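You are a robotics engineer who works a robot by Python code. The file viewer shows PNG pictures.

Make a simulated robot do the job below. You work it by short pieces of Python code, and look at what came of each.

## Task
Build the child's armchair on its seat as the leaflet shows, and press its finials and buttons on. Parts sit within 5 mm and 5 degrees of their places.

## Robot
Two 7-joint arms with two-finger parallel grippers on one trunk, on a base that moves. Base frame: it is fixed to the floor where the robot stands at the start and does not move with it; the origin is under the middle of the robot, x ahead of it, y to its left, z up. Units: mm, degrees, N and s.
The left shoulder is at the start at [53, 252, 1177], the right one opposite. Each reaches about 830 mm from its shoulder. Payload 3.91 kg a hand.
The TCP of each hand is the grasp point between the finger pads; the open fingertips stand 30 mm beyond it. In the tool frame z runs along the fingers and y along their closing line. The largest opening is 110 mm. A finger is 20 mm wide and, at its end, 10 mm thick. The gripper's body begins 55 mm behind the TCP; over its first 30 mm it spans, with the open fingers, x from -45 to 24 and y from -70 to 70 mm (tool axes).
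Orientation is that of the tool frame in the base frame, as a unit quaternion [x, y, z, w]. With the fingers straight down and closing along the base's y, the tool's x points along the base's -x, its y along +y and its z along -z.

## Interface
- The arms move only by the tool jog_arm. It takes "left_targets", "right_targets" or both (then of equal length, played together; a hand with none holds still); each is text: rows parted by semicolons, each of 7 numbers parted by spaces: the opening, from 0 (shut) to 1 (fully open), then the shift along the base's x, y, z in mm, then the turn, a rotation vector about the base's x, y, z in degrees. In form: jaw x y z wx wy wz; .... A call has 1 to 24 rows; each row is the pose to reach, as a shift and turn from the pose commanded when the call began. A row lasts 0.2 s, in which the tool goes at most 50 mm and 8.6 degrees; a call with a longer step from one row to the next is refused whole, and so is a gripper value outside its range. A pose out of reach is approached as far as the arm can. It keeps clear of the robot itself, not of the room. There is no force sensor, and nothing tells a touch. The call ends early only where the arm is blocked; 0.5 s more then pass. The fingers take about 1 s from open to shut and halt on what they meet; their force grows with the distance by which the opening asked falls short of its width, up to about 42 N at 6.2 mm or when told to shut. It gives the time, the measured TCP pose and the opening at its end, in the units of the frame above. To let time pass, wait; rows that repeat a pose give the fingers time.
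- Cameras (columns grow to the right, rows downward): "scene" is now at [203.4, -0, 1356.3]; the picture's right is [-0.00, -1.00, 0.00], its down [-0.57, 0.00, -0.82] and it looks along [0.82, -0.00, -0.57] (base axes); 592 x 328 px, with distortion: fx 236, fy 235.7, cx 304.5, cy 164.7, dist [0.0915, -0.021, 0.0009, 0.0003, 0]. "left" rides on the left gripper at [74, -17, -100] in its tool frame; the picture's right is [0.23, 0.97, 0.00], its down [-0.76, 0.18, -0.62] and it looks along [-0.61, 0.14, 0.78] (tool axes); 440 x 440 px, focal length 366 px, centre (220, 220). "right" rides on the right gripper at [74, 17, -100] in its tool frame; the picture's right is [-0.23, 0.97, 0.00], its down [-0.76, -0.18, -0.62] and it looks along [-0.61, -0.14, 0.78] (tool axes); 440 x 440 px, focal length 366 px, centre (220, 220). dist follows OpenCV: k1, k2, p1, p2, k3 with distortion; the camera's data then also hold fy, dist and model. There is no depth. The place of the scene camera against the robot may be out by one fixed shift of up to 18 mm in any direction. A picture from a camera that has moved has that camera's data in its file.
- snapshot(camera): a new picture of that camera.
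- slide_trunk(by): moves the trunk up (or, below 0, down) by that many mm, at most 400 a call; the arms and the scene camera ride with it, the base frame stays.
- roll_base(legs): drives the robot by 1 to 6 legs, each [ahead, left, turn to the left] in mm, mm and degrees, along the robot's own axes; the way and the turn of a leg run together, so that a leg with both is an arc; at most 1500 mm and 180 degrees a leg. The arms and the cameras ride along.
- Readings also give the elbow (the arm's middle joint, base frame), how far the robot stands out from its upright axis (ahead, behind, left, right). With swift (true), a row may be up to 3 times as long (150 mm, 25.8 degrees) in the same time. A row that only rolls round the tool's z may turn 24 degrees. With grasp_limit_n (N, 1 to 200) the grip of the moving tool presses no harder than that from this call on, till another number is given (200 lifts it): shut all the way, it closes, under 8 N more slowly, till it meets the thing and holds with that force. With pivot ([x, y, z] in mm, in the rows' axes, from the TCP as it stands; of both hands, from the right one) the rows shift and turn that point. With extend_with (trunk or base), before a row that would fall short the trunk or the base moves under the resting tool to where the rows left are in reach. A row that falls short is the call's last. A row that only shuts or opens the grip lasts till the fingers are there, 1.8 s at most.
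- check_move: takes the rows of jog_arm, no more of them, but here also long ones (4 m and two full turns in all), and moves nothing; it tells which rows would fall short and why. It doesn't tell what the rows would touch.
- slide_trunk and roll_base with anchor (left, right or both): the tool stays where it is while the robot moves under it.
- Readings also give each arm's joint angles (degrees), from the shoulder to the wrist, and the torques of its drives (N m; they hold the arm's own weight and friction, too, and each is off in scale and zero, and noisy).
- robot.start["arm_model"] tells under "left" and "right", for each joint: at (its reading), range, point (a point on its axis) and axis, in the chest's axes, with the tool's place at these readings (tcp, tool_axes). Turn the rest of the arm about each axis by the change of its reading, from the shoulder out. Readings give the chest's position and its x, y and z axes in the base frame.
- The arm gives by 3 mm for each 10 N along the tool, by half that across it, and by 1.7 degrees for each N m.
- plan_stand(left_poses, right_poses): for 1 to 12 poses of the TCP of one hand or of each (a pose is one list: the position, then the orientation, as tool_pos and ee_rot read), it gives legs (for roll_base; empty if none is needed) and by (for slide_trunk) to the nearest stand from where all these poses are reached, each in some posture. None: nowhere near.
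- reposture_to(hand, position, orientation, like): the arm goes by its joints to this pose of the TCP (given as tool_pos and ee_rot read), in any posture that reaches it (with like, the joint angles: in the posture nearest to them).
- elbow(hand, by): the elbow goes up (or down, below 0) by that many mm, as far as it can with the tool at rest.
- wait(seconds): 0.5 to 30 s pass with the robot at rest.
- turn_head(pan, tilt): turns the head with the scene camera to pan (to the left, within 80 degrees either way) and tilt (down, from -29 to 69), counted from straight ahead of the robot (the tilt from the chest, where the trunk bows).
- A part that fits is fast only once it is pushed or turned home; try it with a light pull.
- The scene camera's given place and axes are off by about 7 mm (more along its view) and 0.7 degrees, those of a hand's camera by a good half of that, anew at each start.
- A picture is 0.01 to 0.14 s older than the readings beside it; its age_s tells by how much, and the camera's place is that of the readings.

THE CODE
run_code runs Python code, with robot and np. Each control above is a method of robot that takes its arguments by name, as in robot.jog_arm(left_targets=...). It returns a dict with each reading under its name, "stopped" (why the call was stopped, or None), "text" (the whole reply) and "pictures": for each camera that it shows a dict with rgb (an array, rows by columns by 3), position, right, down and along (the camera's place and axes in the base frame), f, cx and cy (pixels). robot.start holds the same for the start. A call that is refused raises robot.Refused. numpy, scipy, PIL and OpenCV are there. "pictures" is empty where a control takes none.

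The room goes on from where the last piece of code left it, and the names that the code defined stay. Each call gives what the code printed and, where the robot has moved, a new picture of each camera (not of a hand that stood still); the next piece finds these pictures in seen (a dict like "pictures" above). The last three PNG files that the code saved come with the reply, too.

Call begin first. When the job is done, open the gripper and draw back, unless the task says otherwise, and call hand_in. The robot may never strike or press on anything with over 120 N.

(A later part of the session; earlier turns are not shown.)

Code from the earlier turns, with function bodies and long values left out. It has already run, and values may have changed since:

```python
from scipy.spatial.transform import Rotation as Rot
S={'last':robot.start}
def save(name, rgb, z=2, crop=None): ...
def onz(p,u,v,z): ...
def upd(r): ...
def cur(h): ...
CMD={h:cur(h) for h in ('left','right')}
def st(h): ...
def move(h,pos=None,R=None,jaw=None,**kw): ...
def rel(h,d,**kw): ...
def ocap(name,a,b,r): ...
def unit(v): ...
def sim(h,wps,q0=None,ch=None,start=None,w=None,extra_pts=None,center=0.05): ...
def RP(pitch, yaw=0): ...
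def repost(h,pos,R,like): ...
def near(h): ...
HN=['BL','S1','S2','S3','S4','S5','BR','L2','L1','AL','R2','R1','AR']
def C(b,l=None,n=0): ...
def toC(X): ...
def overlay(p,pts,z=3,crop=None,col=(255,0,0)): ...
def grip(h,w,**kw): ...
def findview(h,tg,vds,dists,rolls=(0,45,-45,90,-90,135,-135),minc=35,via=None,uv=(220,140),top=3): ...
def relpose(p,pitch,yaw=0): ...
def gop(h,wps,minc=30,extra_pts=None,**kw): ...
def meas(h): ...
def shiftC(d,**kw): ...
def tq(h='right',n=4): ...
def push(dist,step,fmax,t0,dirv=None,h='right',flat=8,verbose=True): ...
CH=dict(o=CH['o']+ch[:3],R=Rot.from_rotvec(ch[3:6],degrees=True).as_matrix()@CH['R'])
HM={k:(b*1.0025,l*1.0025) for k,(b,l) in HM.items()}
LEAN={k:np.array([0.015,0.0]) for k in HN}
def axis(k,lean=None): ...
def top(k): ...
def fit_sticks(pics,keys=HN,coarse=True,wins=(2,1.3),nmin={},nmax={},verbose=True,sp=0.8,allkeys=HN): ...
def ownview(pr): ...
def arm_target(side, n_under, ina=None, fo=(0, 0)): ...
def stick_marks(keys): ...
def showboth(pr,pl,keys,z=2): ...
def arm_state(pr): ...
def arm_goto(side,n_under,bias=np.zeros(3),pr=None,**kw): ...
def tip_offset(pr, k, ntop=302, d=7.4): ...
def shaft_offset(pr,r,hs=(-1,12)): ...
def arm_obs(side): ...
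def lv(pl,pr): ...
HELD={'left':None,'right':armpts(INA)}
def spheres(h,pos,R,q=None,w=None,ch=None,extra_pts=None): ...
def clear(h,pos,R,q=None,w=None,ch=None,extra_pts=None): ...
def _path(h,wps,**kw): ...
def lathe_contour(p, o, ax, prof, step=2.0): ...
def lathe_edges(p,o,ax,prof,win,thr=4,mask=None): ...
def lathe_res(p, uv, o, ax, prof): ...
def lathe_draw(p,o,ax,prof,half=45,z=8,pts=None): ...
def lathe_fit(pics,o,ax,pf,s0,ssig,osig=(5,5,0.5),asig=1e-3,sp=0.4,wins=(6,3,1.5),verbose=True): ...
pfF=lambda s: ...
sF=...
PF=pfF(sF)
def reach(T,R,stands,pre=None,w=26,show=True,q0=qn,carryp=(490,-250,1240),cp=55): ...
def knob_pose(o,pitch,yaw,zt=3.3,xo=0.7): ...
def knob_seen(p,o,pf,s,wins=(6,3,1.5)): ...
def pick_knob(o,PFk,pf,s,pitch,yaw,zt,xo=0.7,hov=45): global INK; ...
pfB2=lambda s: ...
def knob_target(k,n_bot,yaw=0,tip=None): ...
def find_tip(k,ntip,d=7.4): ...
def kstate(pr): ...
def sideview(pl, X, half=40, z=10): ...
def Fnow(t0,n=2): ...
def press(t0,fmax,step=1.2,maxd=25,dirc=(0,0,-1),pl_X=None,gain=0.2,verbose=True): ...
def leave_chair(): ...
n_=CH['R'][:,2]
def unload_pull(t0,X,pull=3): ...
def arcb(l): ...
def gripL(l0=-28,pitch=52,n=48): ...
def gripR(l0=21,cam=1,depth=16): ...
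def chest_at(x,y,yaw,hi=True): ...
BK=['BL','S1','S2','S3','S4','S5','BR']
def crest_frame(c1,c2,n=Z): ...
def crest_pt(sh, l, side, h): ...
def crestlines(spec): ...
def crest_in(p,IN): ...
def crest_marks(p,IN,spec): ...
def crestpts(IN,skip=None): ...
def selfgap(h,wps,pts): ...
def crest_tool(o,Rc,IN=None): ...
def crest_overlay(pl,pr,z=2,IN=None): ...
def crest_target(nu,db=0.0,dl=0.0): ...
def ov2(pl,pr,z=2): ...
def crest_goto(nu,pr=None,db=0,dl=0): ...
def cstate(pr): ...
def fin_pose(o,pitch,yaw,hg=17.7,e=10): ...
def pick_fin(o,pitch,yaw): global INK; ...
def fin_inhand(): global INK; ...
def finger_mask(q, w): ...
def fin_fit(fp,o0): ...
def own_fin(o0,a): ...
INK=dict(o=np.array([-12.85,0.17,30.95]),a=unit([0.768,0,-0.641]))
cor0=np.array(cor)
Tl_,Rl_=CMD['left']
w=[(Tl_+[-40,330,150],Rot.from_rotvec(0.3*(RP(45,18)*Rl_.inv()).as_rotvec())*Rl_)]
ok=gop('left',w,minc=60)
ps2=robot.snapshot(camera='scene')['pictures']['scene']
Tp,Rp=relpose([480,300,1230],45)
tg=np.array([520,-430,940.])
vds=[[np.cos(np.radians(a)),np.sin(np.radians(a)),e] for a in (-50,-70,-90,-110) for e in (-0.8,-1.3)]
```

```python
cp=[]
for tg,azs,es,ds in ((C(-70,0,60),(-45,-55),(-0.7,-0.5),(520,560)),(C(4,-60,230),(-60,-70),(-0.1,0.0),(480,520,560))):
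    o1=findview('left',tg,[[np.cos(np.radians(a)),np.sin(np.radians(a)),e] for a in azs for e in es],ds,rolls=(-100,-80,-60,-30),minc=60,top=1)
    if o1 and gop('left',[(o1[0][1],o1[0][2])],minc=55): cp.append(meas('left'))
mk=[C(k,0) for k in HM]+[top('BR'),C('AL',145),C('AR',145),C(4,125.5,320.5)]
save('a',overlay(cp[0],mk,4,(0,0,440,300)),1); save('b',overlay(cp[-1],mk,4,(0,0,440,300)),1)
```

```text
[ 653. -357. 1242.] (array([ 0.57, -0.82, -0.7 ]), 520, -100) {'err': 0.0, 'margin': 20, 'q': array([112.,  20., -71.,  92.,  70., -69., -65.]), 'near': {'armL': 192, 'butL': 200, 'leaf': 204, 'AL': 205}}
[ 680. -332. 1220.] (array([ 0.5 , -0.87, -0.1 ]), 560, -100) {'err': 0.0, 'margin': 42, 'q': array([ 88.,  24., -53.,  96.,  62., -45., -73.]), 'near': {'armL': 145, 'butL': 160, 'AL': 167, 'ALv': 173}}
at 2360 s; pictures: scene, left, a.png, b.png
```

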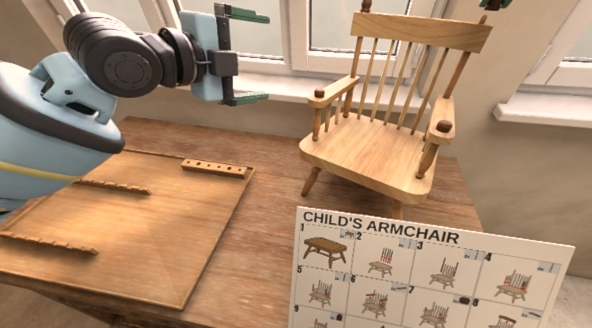

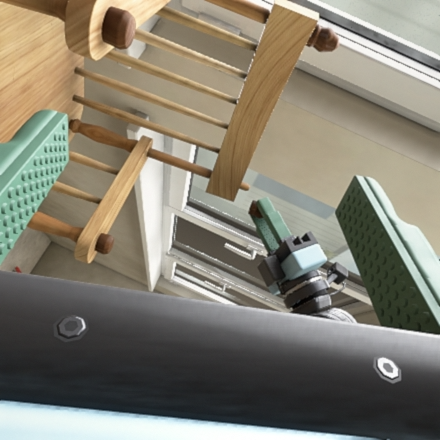

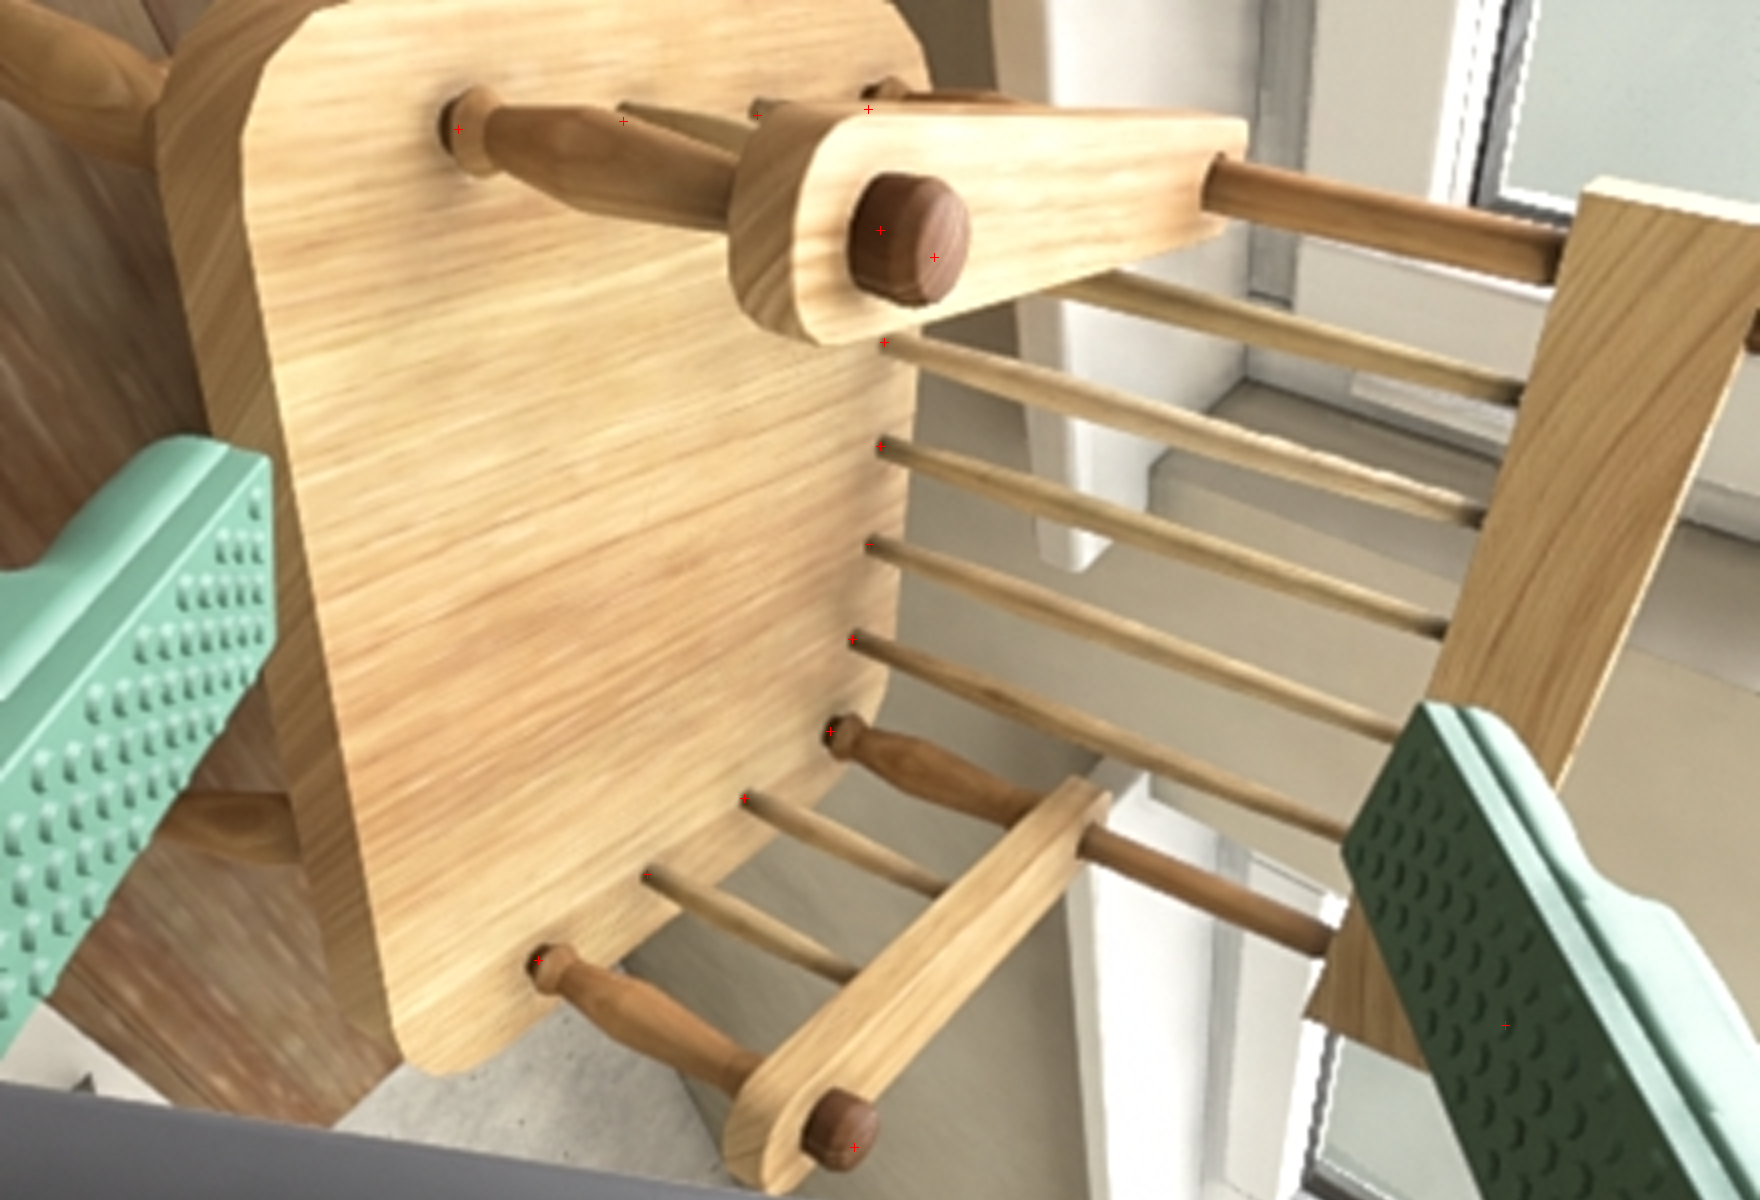

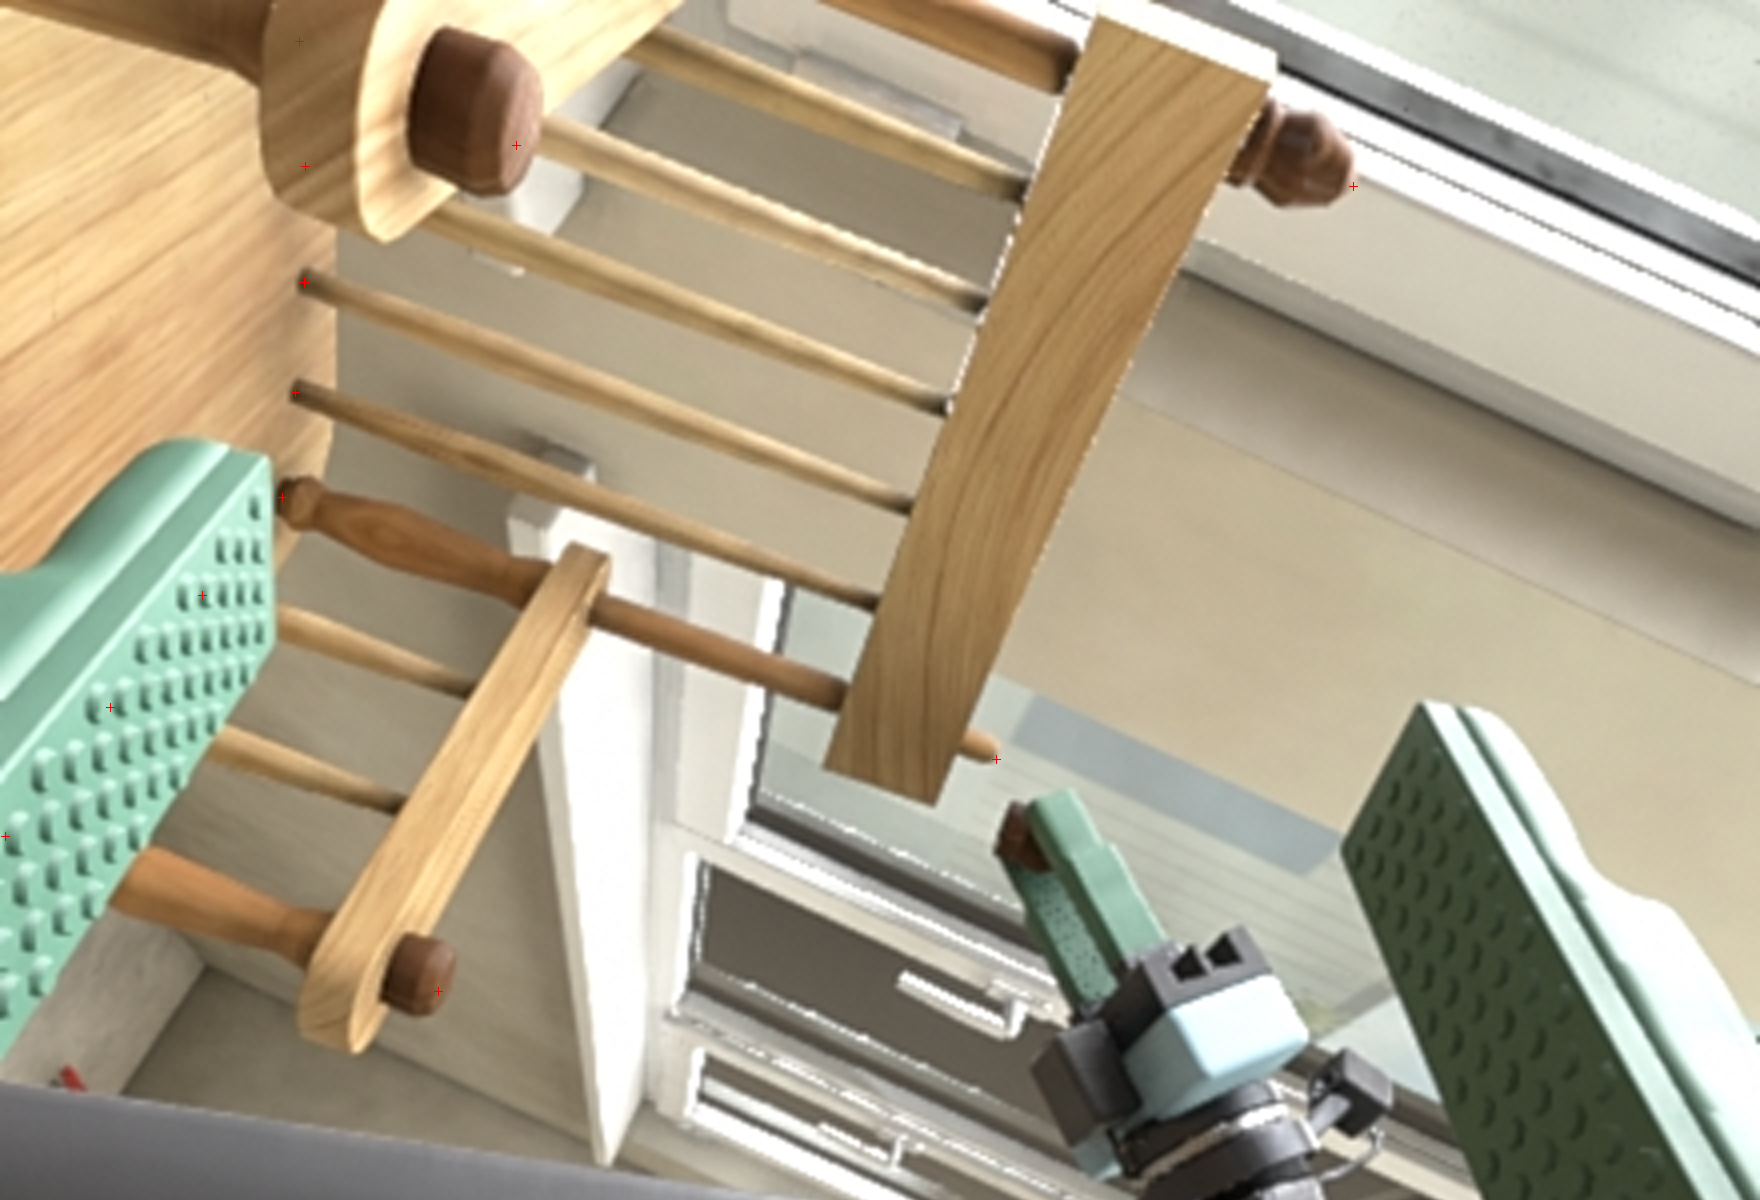

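```python
pr,X=find_tip('BR',301.5)
LEAN1={k:v.copy() for k,v in LEAN.items()}
for k in ('BL','BR'): LEAN[k]=np.array([7.,1])/314.5
for k in ('AL','AR'): LEAN[k]=np.array([3.,0.5])/154
for k in BK[1:6]: LEAN[k]=np.array([5.,0.5])/265
pp=fit_sticks(cp,keys=BK+['AL','AR'],coarse=False,wins=(3,2,1.3),nmax={**{k:228 for k in BK},'AL':100,'AR':100},allkeys=HN)
print(S['last']['time_s'])
```

```text
tip [   7.06 -125.47  301.5 ] (array([226.27, 124.15]), 0.8055555555555556, np.float64(0.799669550491191))
BL top off [3.76 0.34] deg [0.68 0.06] sd [4.26 1.22] [6 2]
S1 top off [12.2  -2.45] deg [ 2.63 -0.53] sd [3.25 1.22] [10 12]
S2 top off [18.23 -4.96] deg [ 3.93 -1.07] sd [2.73 1.16] [16 10]
S3 top off [ 7.86 -0.77] deg [ 1.7  -0.17] sd [2.46 1.26] [25 22]
S4 top off [ 6.59 -0.25] deg [ 1.42 -0.05] sd [2.18 1.33] [21 24]
S5 top off [ 8.19 -1.21] deg [ 1.77 -0.26] sd [3.12 2.24] [16 17]
BR top off [ 8.77 -1.32] deg [ 1.6  -0.24] sd [2.54 2.07] [22 22]
AL top off [3.36 1.66] deg [1.24 0.62] sd [4.45 1.33] [9 0]
AR top off [1.32 2.24] deg [0.49 0.83] sd [2.3 3.2] [9 4]
cam shifts [[-0.3, 0.2, 0.0], [-0.5, 0.1, 0.1]] mad 0.08
2360.3
at 2360 s; pictures: scene
```

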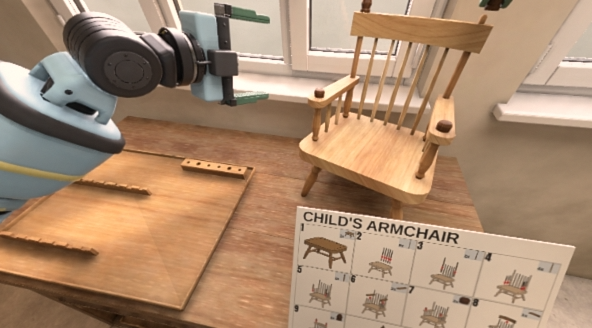

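```python
LEAN.update({k:v.copy() for k,v in LEAN1.items()}); LEAN['BR']=np.array([6.7,-0.4])/314.5
tipBR=X+CH['R']@[-0.35,-0.15,0]; INK['o']=np.array([-12.9,0.1,30.95])
T,R=knob_target('BR',305.5,10,tip=tipBR)
move('right',CMD['right'][0]+T-pr['Tm']+n_*5,R*pr['R'].inv()*CMD['right'][1],quiet=True,step=10); shiftC([0,0,-5])
o1=findview('left',tipBR,[[np.cos(np.radians(a)),np.sin(np.radians(a)),e] for a in (-70,-78) for e in (0.05,)],(480,520,560),rolls=(-120,-100,-80),minc=55,top=3)
if o1: print(gop('left',[(o1[0][1],o1[0][2])],minc=50))
pr=meas('right'); pl=meas('left'); print(kstate(pr),toC(tipBR)); save('a',sideview(pl,tipBR,26,16),1); st('right')
```

```text
[ 728. -359. 1217.] (array([ 0.34, -0.94,  0.05]), 560, -80) {'err': 0.0, 'margin': 39, 'q': array([  84.,   16.,  -53.,   79.,   91.,  -25., -125.]), 'near': {'armL': 86, 'butL': 96, 'AL': 102, 'ALv': 117}}
[ 730. -358. 1225.] (array([ 0.34, -0.94,  0.05]), 560, -100) {'err': 0.0, 'margin': 37, 'q': array([  87.,   14.,  -50.,   76.,   87.,  -38., -104.]), 'near': {'armL': 97, 'butL': 107, 'AL': 113, 'ALv': 128}}
[ 742. -397. 1219.] (array([ 0.34, -0.94,  0.05]), 520, -80) {'err': 0.0, 'margin': 35, 'q': array([  87.,   12.,  -57.,   75.,   88.,  -22., -122.]), 'near': {'armL': 71, 'butL': 71, 'AL': 77, 'ALv': 98}}
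True
(array([   6.57, -125.27,  305.03]), array([1.57, 0.05])) [   6.71 -125.62  301.5 ]
right pos [ 890.4 -759.7 1272.4] cmd [ 889.69 -759.28 1273.06] angerr [-0.07  0.4   0.05] w 24.0 q [134.5, 45.3, -103.5, 61.5, 73.9, -74.1, -132.4]
at 2365 s; pictures: scene, right, left, a.png
```

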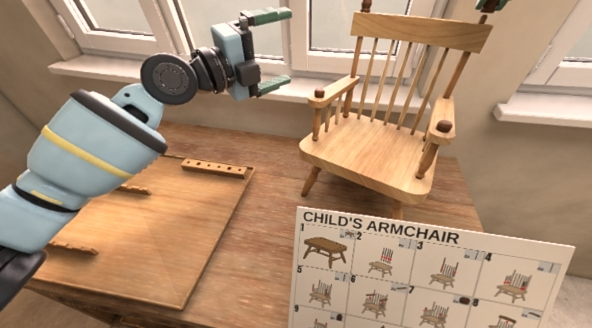

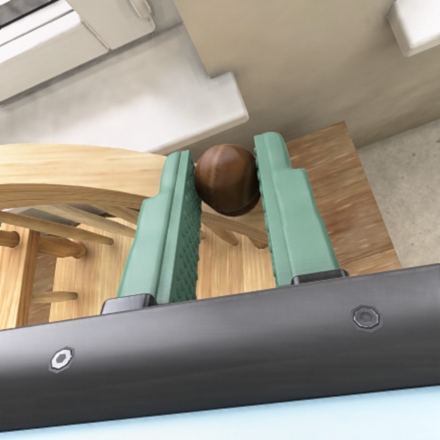

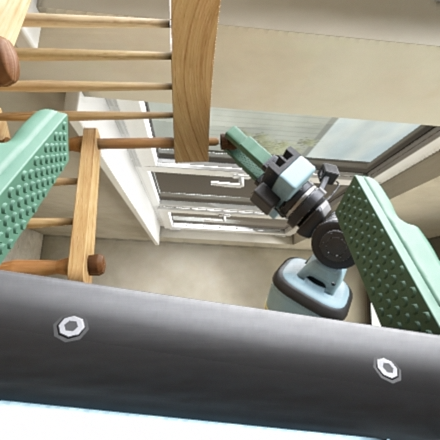

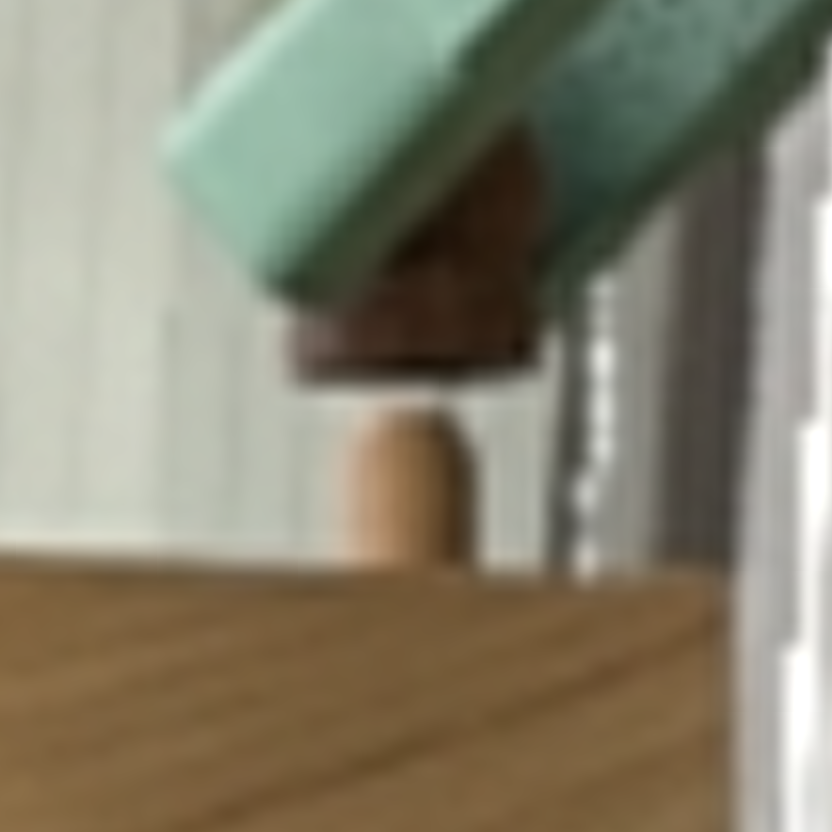

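```python
A_,B_=axis('BR'); pdir=-unit(B_-A_); t0=tq(n=4); d,F=push(24,1,3.5,t0,dirv=pdir,flat=3.5)
pr=meas('right'); pl0=meas('left'); k=kstate(pr); print(k)
if k[0][2]<288: tot,F=press(t0,13,maxd=10,step=1.0,gain=0.0)
pr=meas('right'); pl=meas('left'); print(kstate(pr)); save('a',np.hstack([sideview(q,tipBR-n_*30,50,8) for q in (pl0,pl)]),1)
```

```text
(1, [-0.3, -0.1, 0.0], 0.8)
(2, [-0.4, -0.1, -0.1], -0.3)
(3, [-0.4, -0.0, -0.1], -0.5)
(4, [-0.4, -0.1, 0.1], 0.6)
(5, [-0.2, 0.0, -0.0], -0.9)
(6, [-0.4, -0.0, -0.1], -0.8)
(7, [0.5, -0.1, -0.2], 0.6)
(8, [-0.5, -0.1, 0.3], -0.0)
(9, [-0.3, -0.1, -0.0], -1.3)
(10, [-0.3, -0.3, 0.1], -0.7)
(11, [-0.2, 0.1, -0.1], -0.1)
(12, [0.2, 0.1, -0.3], -0.1)
(13, [0.1, 0.3, -0.2], -0.2)
(14, [-0.1, 0.1, -0.2], -1.2)
(15, [-0.4, 0.1, 0.0], -0.2)
(16, [0.2, -0.0, -0.1], -0.7)
(17, [-0.1, 0.2, -0.2], -1.3)
(18, [0.1, 0.0, -0.1], -1.0)
(19, [1.2, 1.3, 2.0], -0.0)
(20, [0.9, 1.4, 3.7], 0.9)
(array([   5.55, -124.71,  286.38]), array([ 1.31, -0.14]))
[ 0.  0. -1.] F [1.6 1.8 5. ] knob [   6.1 -124.8  286.9] w 24.0
[ 0.  0. -2.] F [2.  2.1 6.3] knob [   5.5 -124.7  286. ] w 24.0
[ 0.  0. -3.] F [2.3 2.5 7.6] knob [   4.3 -124.3  286.5] w 24.0
[ 0.  0. -4.] F [2.3 2.4 7.4] knob [   4.3 -124.3  286.5] w 24.0
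[ 0.  0. -5.] F [ 2.2  2.7 10.8] knob [   3.8 -124.2  285.4] w 24.0
[ 0.  0. -6.] F [ 2.5  3.1 12. ] knob [   3.7 -124.   285.4] w 24.0
[ 0.  0. -7.] F [ 2.3  3.2 13.7] knob [   4.6 -123.5  285.4] w 24.0
(array([   3.67, -124.21,  285.65]), array([ 0.71, -0.19]))
at 2401 s; pictures: scene, right, a.png
```

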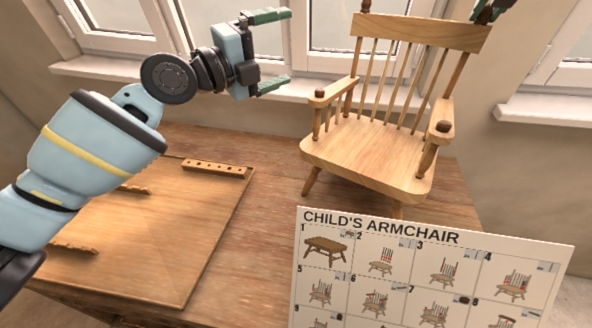

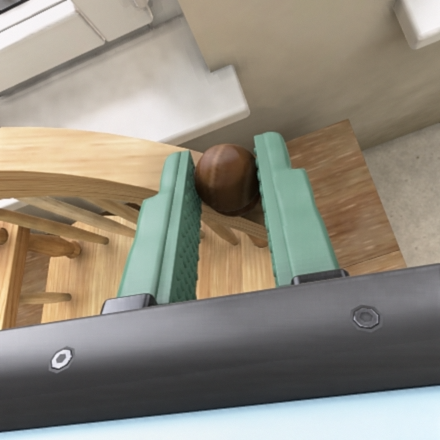

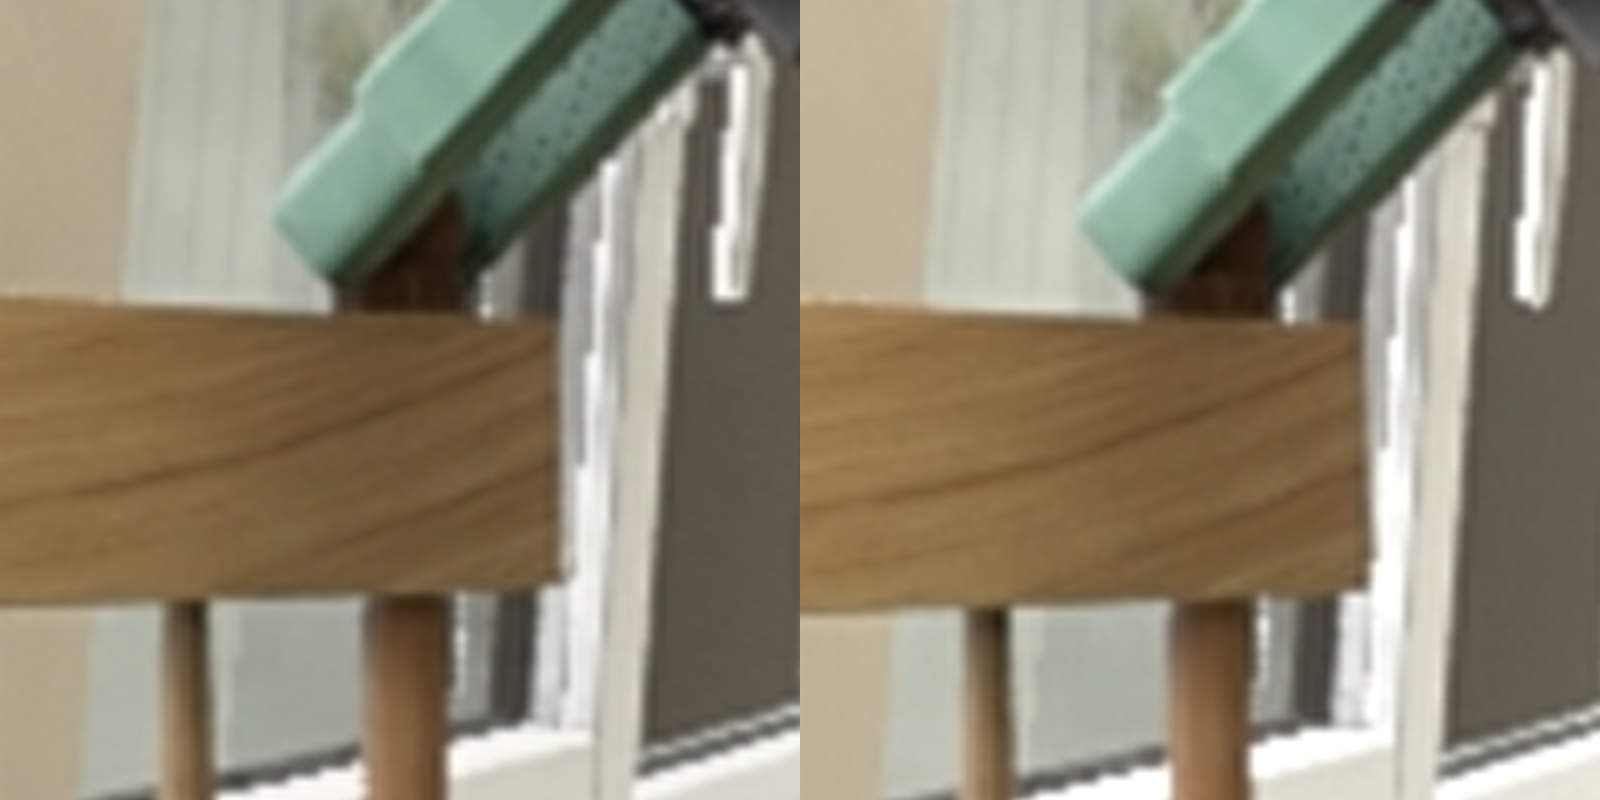

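```python
def kb(): c=cur('right'); return np.round(toC(c[0]+c[1].apply(INK['o'])),1)
for i in range(14):
    F=Fnow(t0); print(np.round(F,1),kb())
    if F[2]<0.5: break
    s=2.0 if F[2]>6 else 1.0; shiftC([-0.3*s,-0.1*s,s],step=3)
plA=meas('left')
for i in range(4):
    shiftC([0,0,1],step=3); F=Fnow(t0); print('pull',np.round(F,1),kb())
    if F[2]<-2.5: break
npull=i+1
pl=meas('left'); save('a',np.hstack([sideview(q,tipBR-n_*30,50,8) for q in (plA,pl)]),1)
```

```text
[ 2.6  3.4 13.3] [   4.6 -123.4  285.3]
[2.8 2.9 9.9] [   4.4 -123.8  285.3]
[2.2 2.2 5.5] [   3.4 -124.1  285.2]
[2.5 2.2 5.8] [   3.3 -124.2  285.2]
[2.4 2.3 4.2] [   3.4 -124.4  285.2]
[2.  2.1 2. ] [   3.7 -125.5  285.7]
[ 1.6  1.3 -0. ] [   3.9 -125.4  285.7]
pull [ 1.2  0.9 -0.3] [   3.8 -125.4  285.7]
pull [ 0.7  0.1 -2.2] [   4.2 -126.1  287. ]
pull [ 0.6  0.5 -2.6] [   4.  -126.3  287.5]
at 2415 s; pictures: scene, a.png
```

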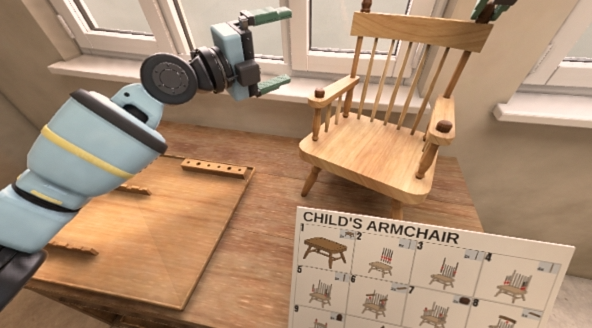

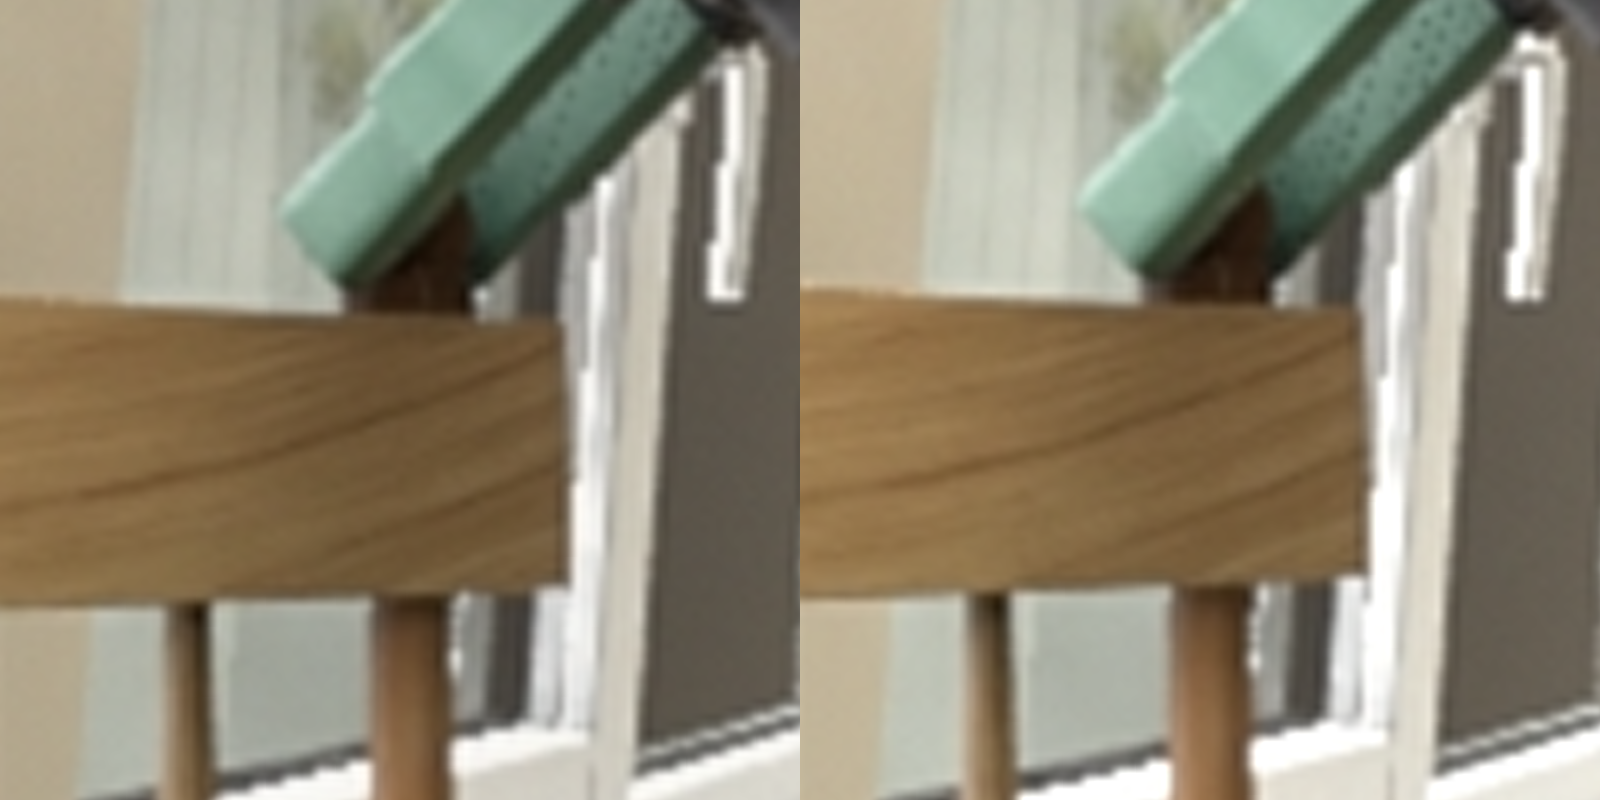

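```python
d,F=push(8,1,3.5,t0,flat=4); print(kb())
shiftC([0,0,1.5],step=3)
for i in range(4):
    shiftC([-1,0,0],step=2); F=Fnow(t0); print(np.round(F,1),kb())
    if kb()[0]<0.3: break
def fin_own(k,b0,l0):
    pr=meas('right'); o,_,_,_,E=lathe_fit([pr],C(b0,l0,286.2),n_,pfF,sF,np.full(10,0.02),osig=(5,5,0.1),sp=0.01,wins=(8,4,2.5,1.5),verbose=False); return pr,o,E[0]
pA,oA,E=fin_own('BR',0,-125.2); print('held',toC(oA)); plA=meas('left')
print(grip('right',52)); HELD['right']=None
for i in range(5):
    pB,oB_,E=fin_own('BR',2,-125.2); print(S['last']['time_s'],'rel. to hand',np.round((pB['R'].inv().apply(oB_-pB['Tm'])-pA['R'].inv().apply(oA-pA['Tm']))@pA['R'].as_matrix().T@CH['R'],2),np.round(toC(oB_),1)); upd(robot.wait(seconds=3))
pl=meas('left'); save('a',np.hstack([sideview(q,tipBR-n_*30,50,8) for q in (plA,pl)]),1); save('b',lathe_draw(pB,oB_,n_,PF,50,7,E),1)
```

```text
(1, [0.3, -0.1, -2.1], -1.2)
(2, [0.8, 0.7, -1.6], 0.3)
(3, [1.1, 0.5, -0.3], 1.2)
(4, [0.9, 0.9, 2.0], 2.1)
(5, [1.1, 1.5, 3.7], 1.6)
[   2.2 -124.1  285.7]
[1.7 1.7 2.5] [   3.9 -126.   285.5]
[2.1 1.7 2.5] [   1.2 -125.4  284.6]
[1.9 1.5 2.5] [   1.1 -125.5  284.6]
[2.4 1.7 2.2] [   1.  -125.9  286.6]
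held [   0.77 -124.95  286.27]
51.5
2428.6 rel. to hand [ 6.28 -0.55  2.18] [   5.7 -126.   286.6]
2432.1 rel. to hand [ 6.24 -0.52  2.33] [   5.7 -125.9  286.6]
2435.6 rel. to hand [ 6.24 -0.52  2.32] [   5.7 -125.9  286.6]
2439.1 rel. to hand [ 6.24 -0.52  2.33] [   5.7 -125.9  286.6]
2442.6 rel. to hand [ 6.23 -0.52  2.33] [   5.7 -125.9  286.6]
at 2446 s; pictures: scene, right, a.png, b.png
```

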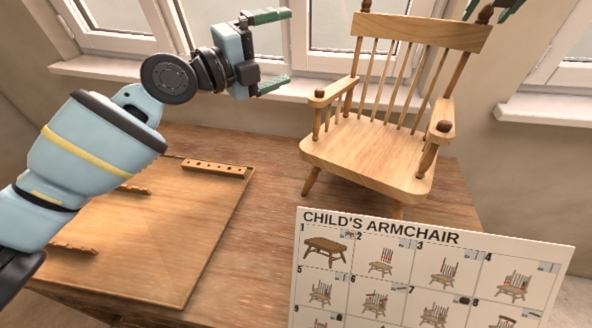

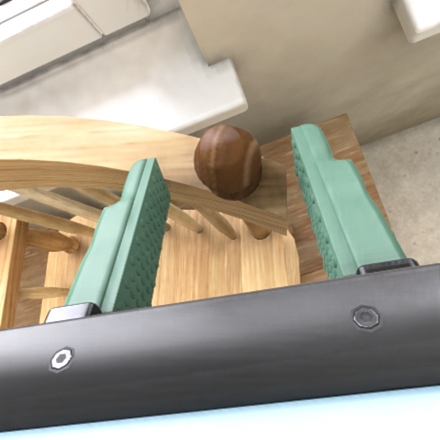

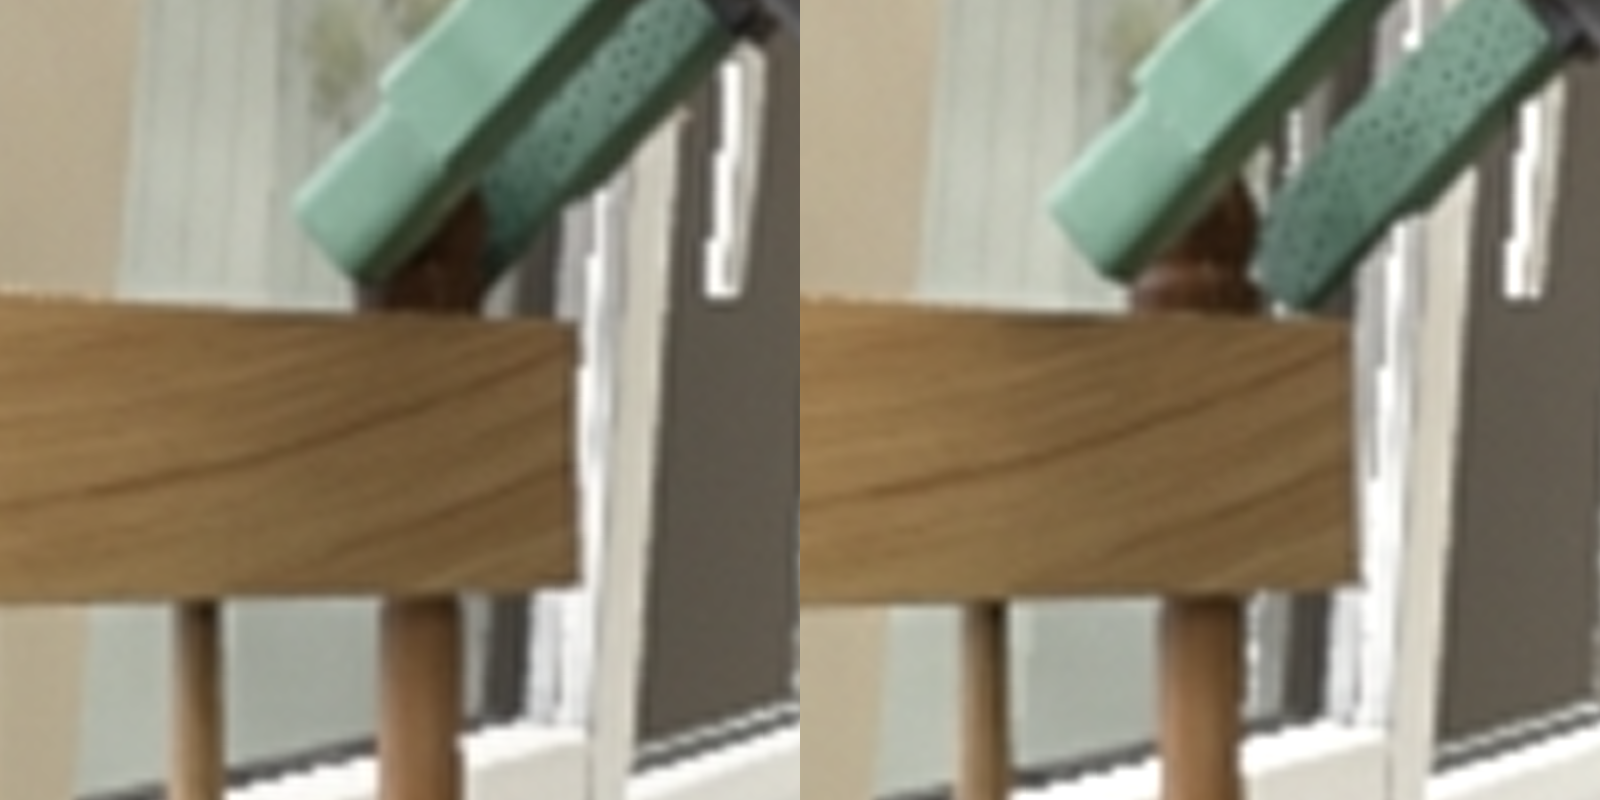

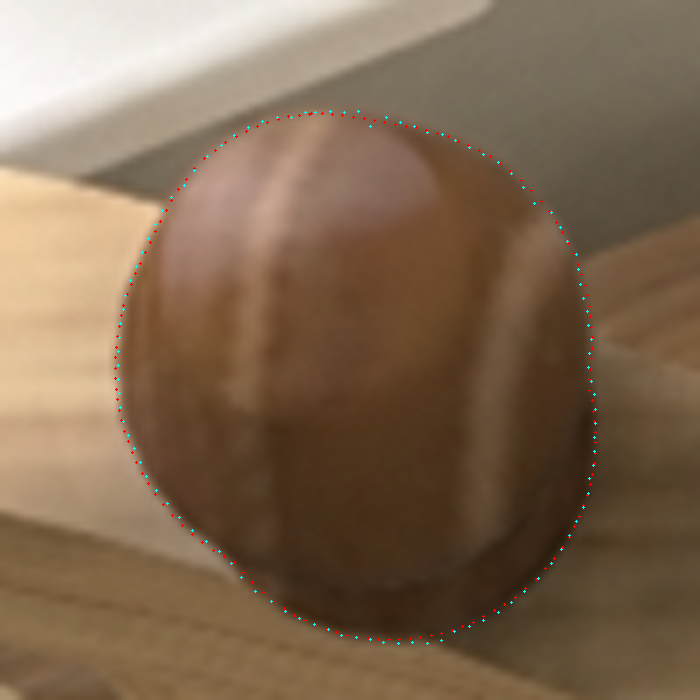

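```python
shiftC([6.0,-0.5,2.0],step=3); t0=tq(n=4); print('w',grip('right',0)); print(np.round(Fnow(t0),1),kb())
for i in range(12):
    shiftC([-1,0,0],step=2); F=Fnow(t0,3); k=kb(); print(np.round(F,1),k)
    if F[0]>2.5 or k[0]<-5.5: break
pA,oA,E=fin_own('BR',-5,-125.2); print('held',toC(oA))
nb=int(round(0.8-toC(oA)[0]))
for i in range(nb):
    shiftC([1,0,0],step=2); F=Fnow(t0,3); print('back',np.round(F,1),kb())
pA,oA,E=fin_own('BR',0,-125.2); print('held',toC(oA))
print(grip('right',52))
for i in range(4):
    pB,oB_,E=fin_own('BR',2,-125.2); print(S['last']['time_s'],'rel. to hand',np.round((pB['R'].inv().apply(oB_-pB['Tm'])-pA['R'].inv().apply(oA-pA['Tm']))@pA['R'].as_matrix().T@CH['R'],2),np.round(toC(oB_),1)); upd(robot.wait(seconds=5))
```

```text
w 23.7
[ 0.  -0.   0.1] [   6.6 -125.5  287.5]
[0.7 0.4 0.4] [   5.  -126.3  286.8]
[0.7 0.2 0.2] [   4.6 -125.9  287. ]
[1.5 0.8 0.3] [   3.5 -125.8  286.1]
[1.4 0.5 0.5] [   1.4 -125.5  288.3]
[1.3 0.7 0.3] [   1.  -126.8  286.1]
[1.1 0.5 0.4] [   0.1 -127.   286.4]
[1.2 0.6 0.3] [  -2.5 -127.   286.1]
[1.1 0.4 0.5] [  -2.  -126.5  287.7]
[1.7 0.5 0.4] [  -3.3 -126.4  286.6]
[1.2 0.4 0.4] [  -3.4 -126.4  286.7]
[1.6 0.5 0.6] [  -4.7 -126.6  287. ]
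[1.6 0.5 0.8] [  -6.8 -126.   286. ]
held [  -5.38 -125.17  286.1 ]
back [1.  0.2 0.1] [  -6.4 -126.1  285.9]
back [ 0.2  0.  -0.4] [  -3.7 -125.8  286.1]
back [0.1 0.1 0.1] [  -3.7 -125.4  287.1]
back [-0.2 -0.2 -0.2] [  -2.4 -126.   286.3]
back [-0.1 -0.  -0.2] [  -1.  -126.3  285.7]
back [-0.  -0.1 -0.3] [  -0.9 -126.4  285.7]
held [  -0.07 -126.01  286.14]
51.6
2489.6 rel. to hand [ 4.74 -0.19  0.2 ] [   5.4 -126.1  286.6]
2495.1 rel. to hand [ 4.75 -0.23  0.2 ] [   5.4 -126.2  286.6]
2500.6 rel. to hand [ 4.76 -0.24  0.19] [   5.4 -126.2  286.6]
2506.1 rel. to hand [ 4.76 -0.23  0.2 ] [   5.4 -126.2  286.6]
at 2511 s; pictures: scene
```

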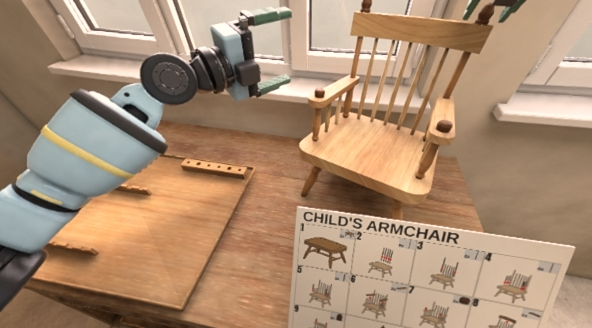

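```python
zt=CMD['right'][1].apply([0,0,1]); rel('right',-zt*45,step=10,quiet=True); rel('right',[-50,20,20],quiet=True)
ocap('finR',C(5.5,-125.7,298),C(5.5,-125.7,308),14)
def survey_views():
    ps=[]
    for az,e,d,tg in ((5,-0.55,520,C(-30,0,170)),(30,-0.4,500,C(-30,0,170))):
        o1=findview('right',tg,[[np.cos(np.radians(az)),np.sin(np.radians(az)),e]],[d,d-40,d+40],rolls=(90,60,45,0),minc=45,top=1,uv=(220,150))
        if o1 and gop('right',[(o1[0][1],o1[0][2])],minc=40): ps.append(meas('right'))
    return ps
grip('right',110)
sv=survey_views()
o1=findview('left',C(-30,0,170),[[np.cos(np.radians(a)),np.sin(np.radians(a)),-0.35] for a in (-85,-78)],(540,580),rolls=(-100,-80),minc=55,top=1,uv=(220,150))
if o1 and gop('left',[(o1[0][1],o1[0][2])],minc=50): sv.append(meas('left'))
for i,p in enumerate(sv): save('abc'[i],overlay(p,[C(k,0) for k in HM]+[C('AL',145),C('AR',145),C('BL',320.5),C('BR',320.5)],3,(0,0,440,310)),1)
```

```text
[ 559. -636. 1306.] (array([ 1.  ,  0.09, -0.55]), 520, 90) {'err': 0.4, 'margin': 0, 'q': array([ 159.,   40., -106.,  130.,   84., -115.,   13.]), 'near': {'crest0': 104, 'finR': 107, 'BR': 116, 'crest1': 125}}
[ 625. -763. 1241.] (array([ 0.87,  0.5 , -0.4 ]), 460, 90) {'err': 0.0, 'margin': 0, 'q': array([132.,  88., -89., 143.,  50., -85., -30.]), 'near': {'armR': 115, 'butR': 125, 'AR': 131, 'ARv': 147}}
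at 2520 s; pictures: scene, right, a.png, b.png
```

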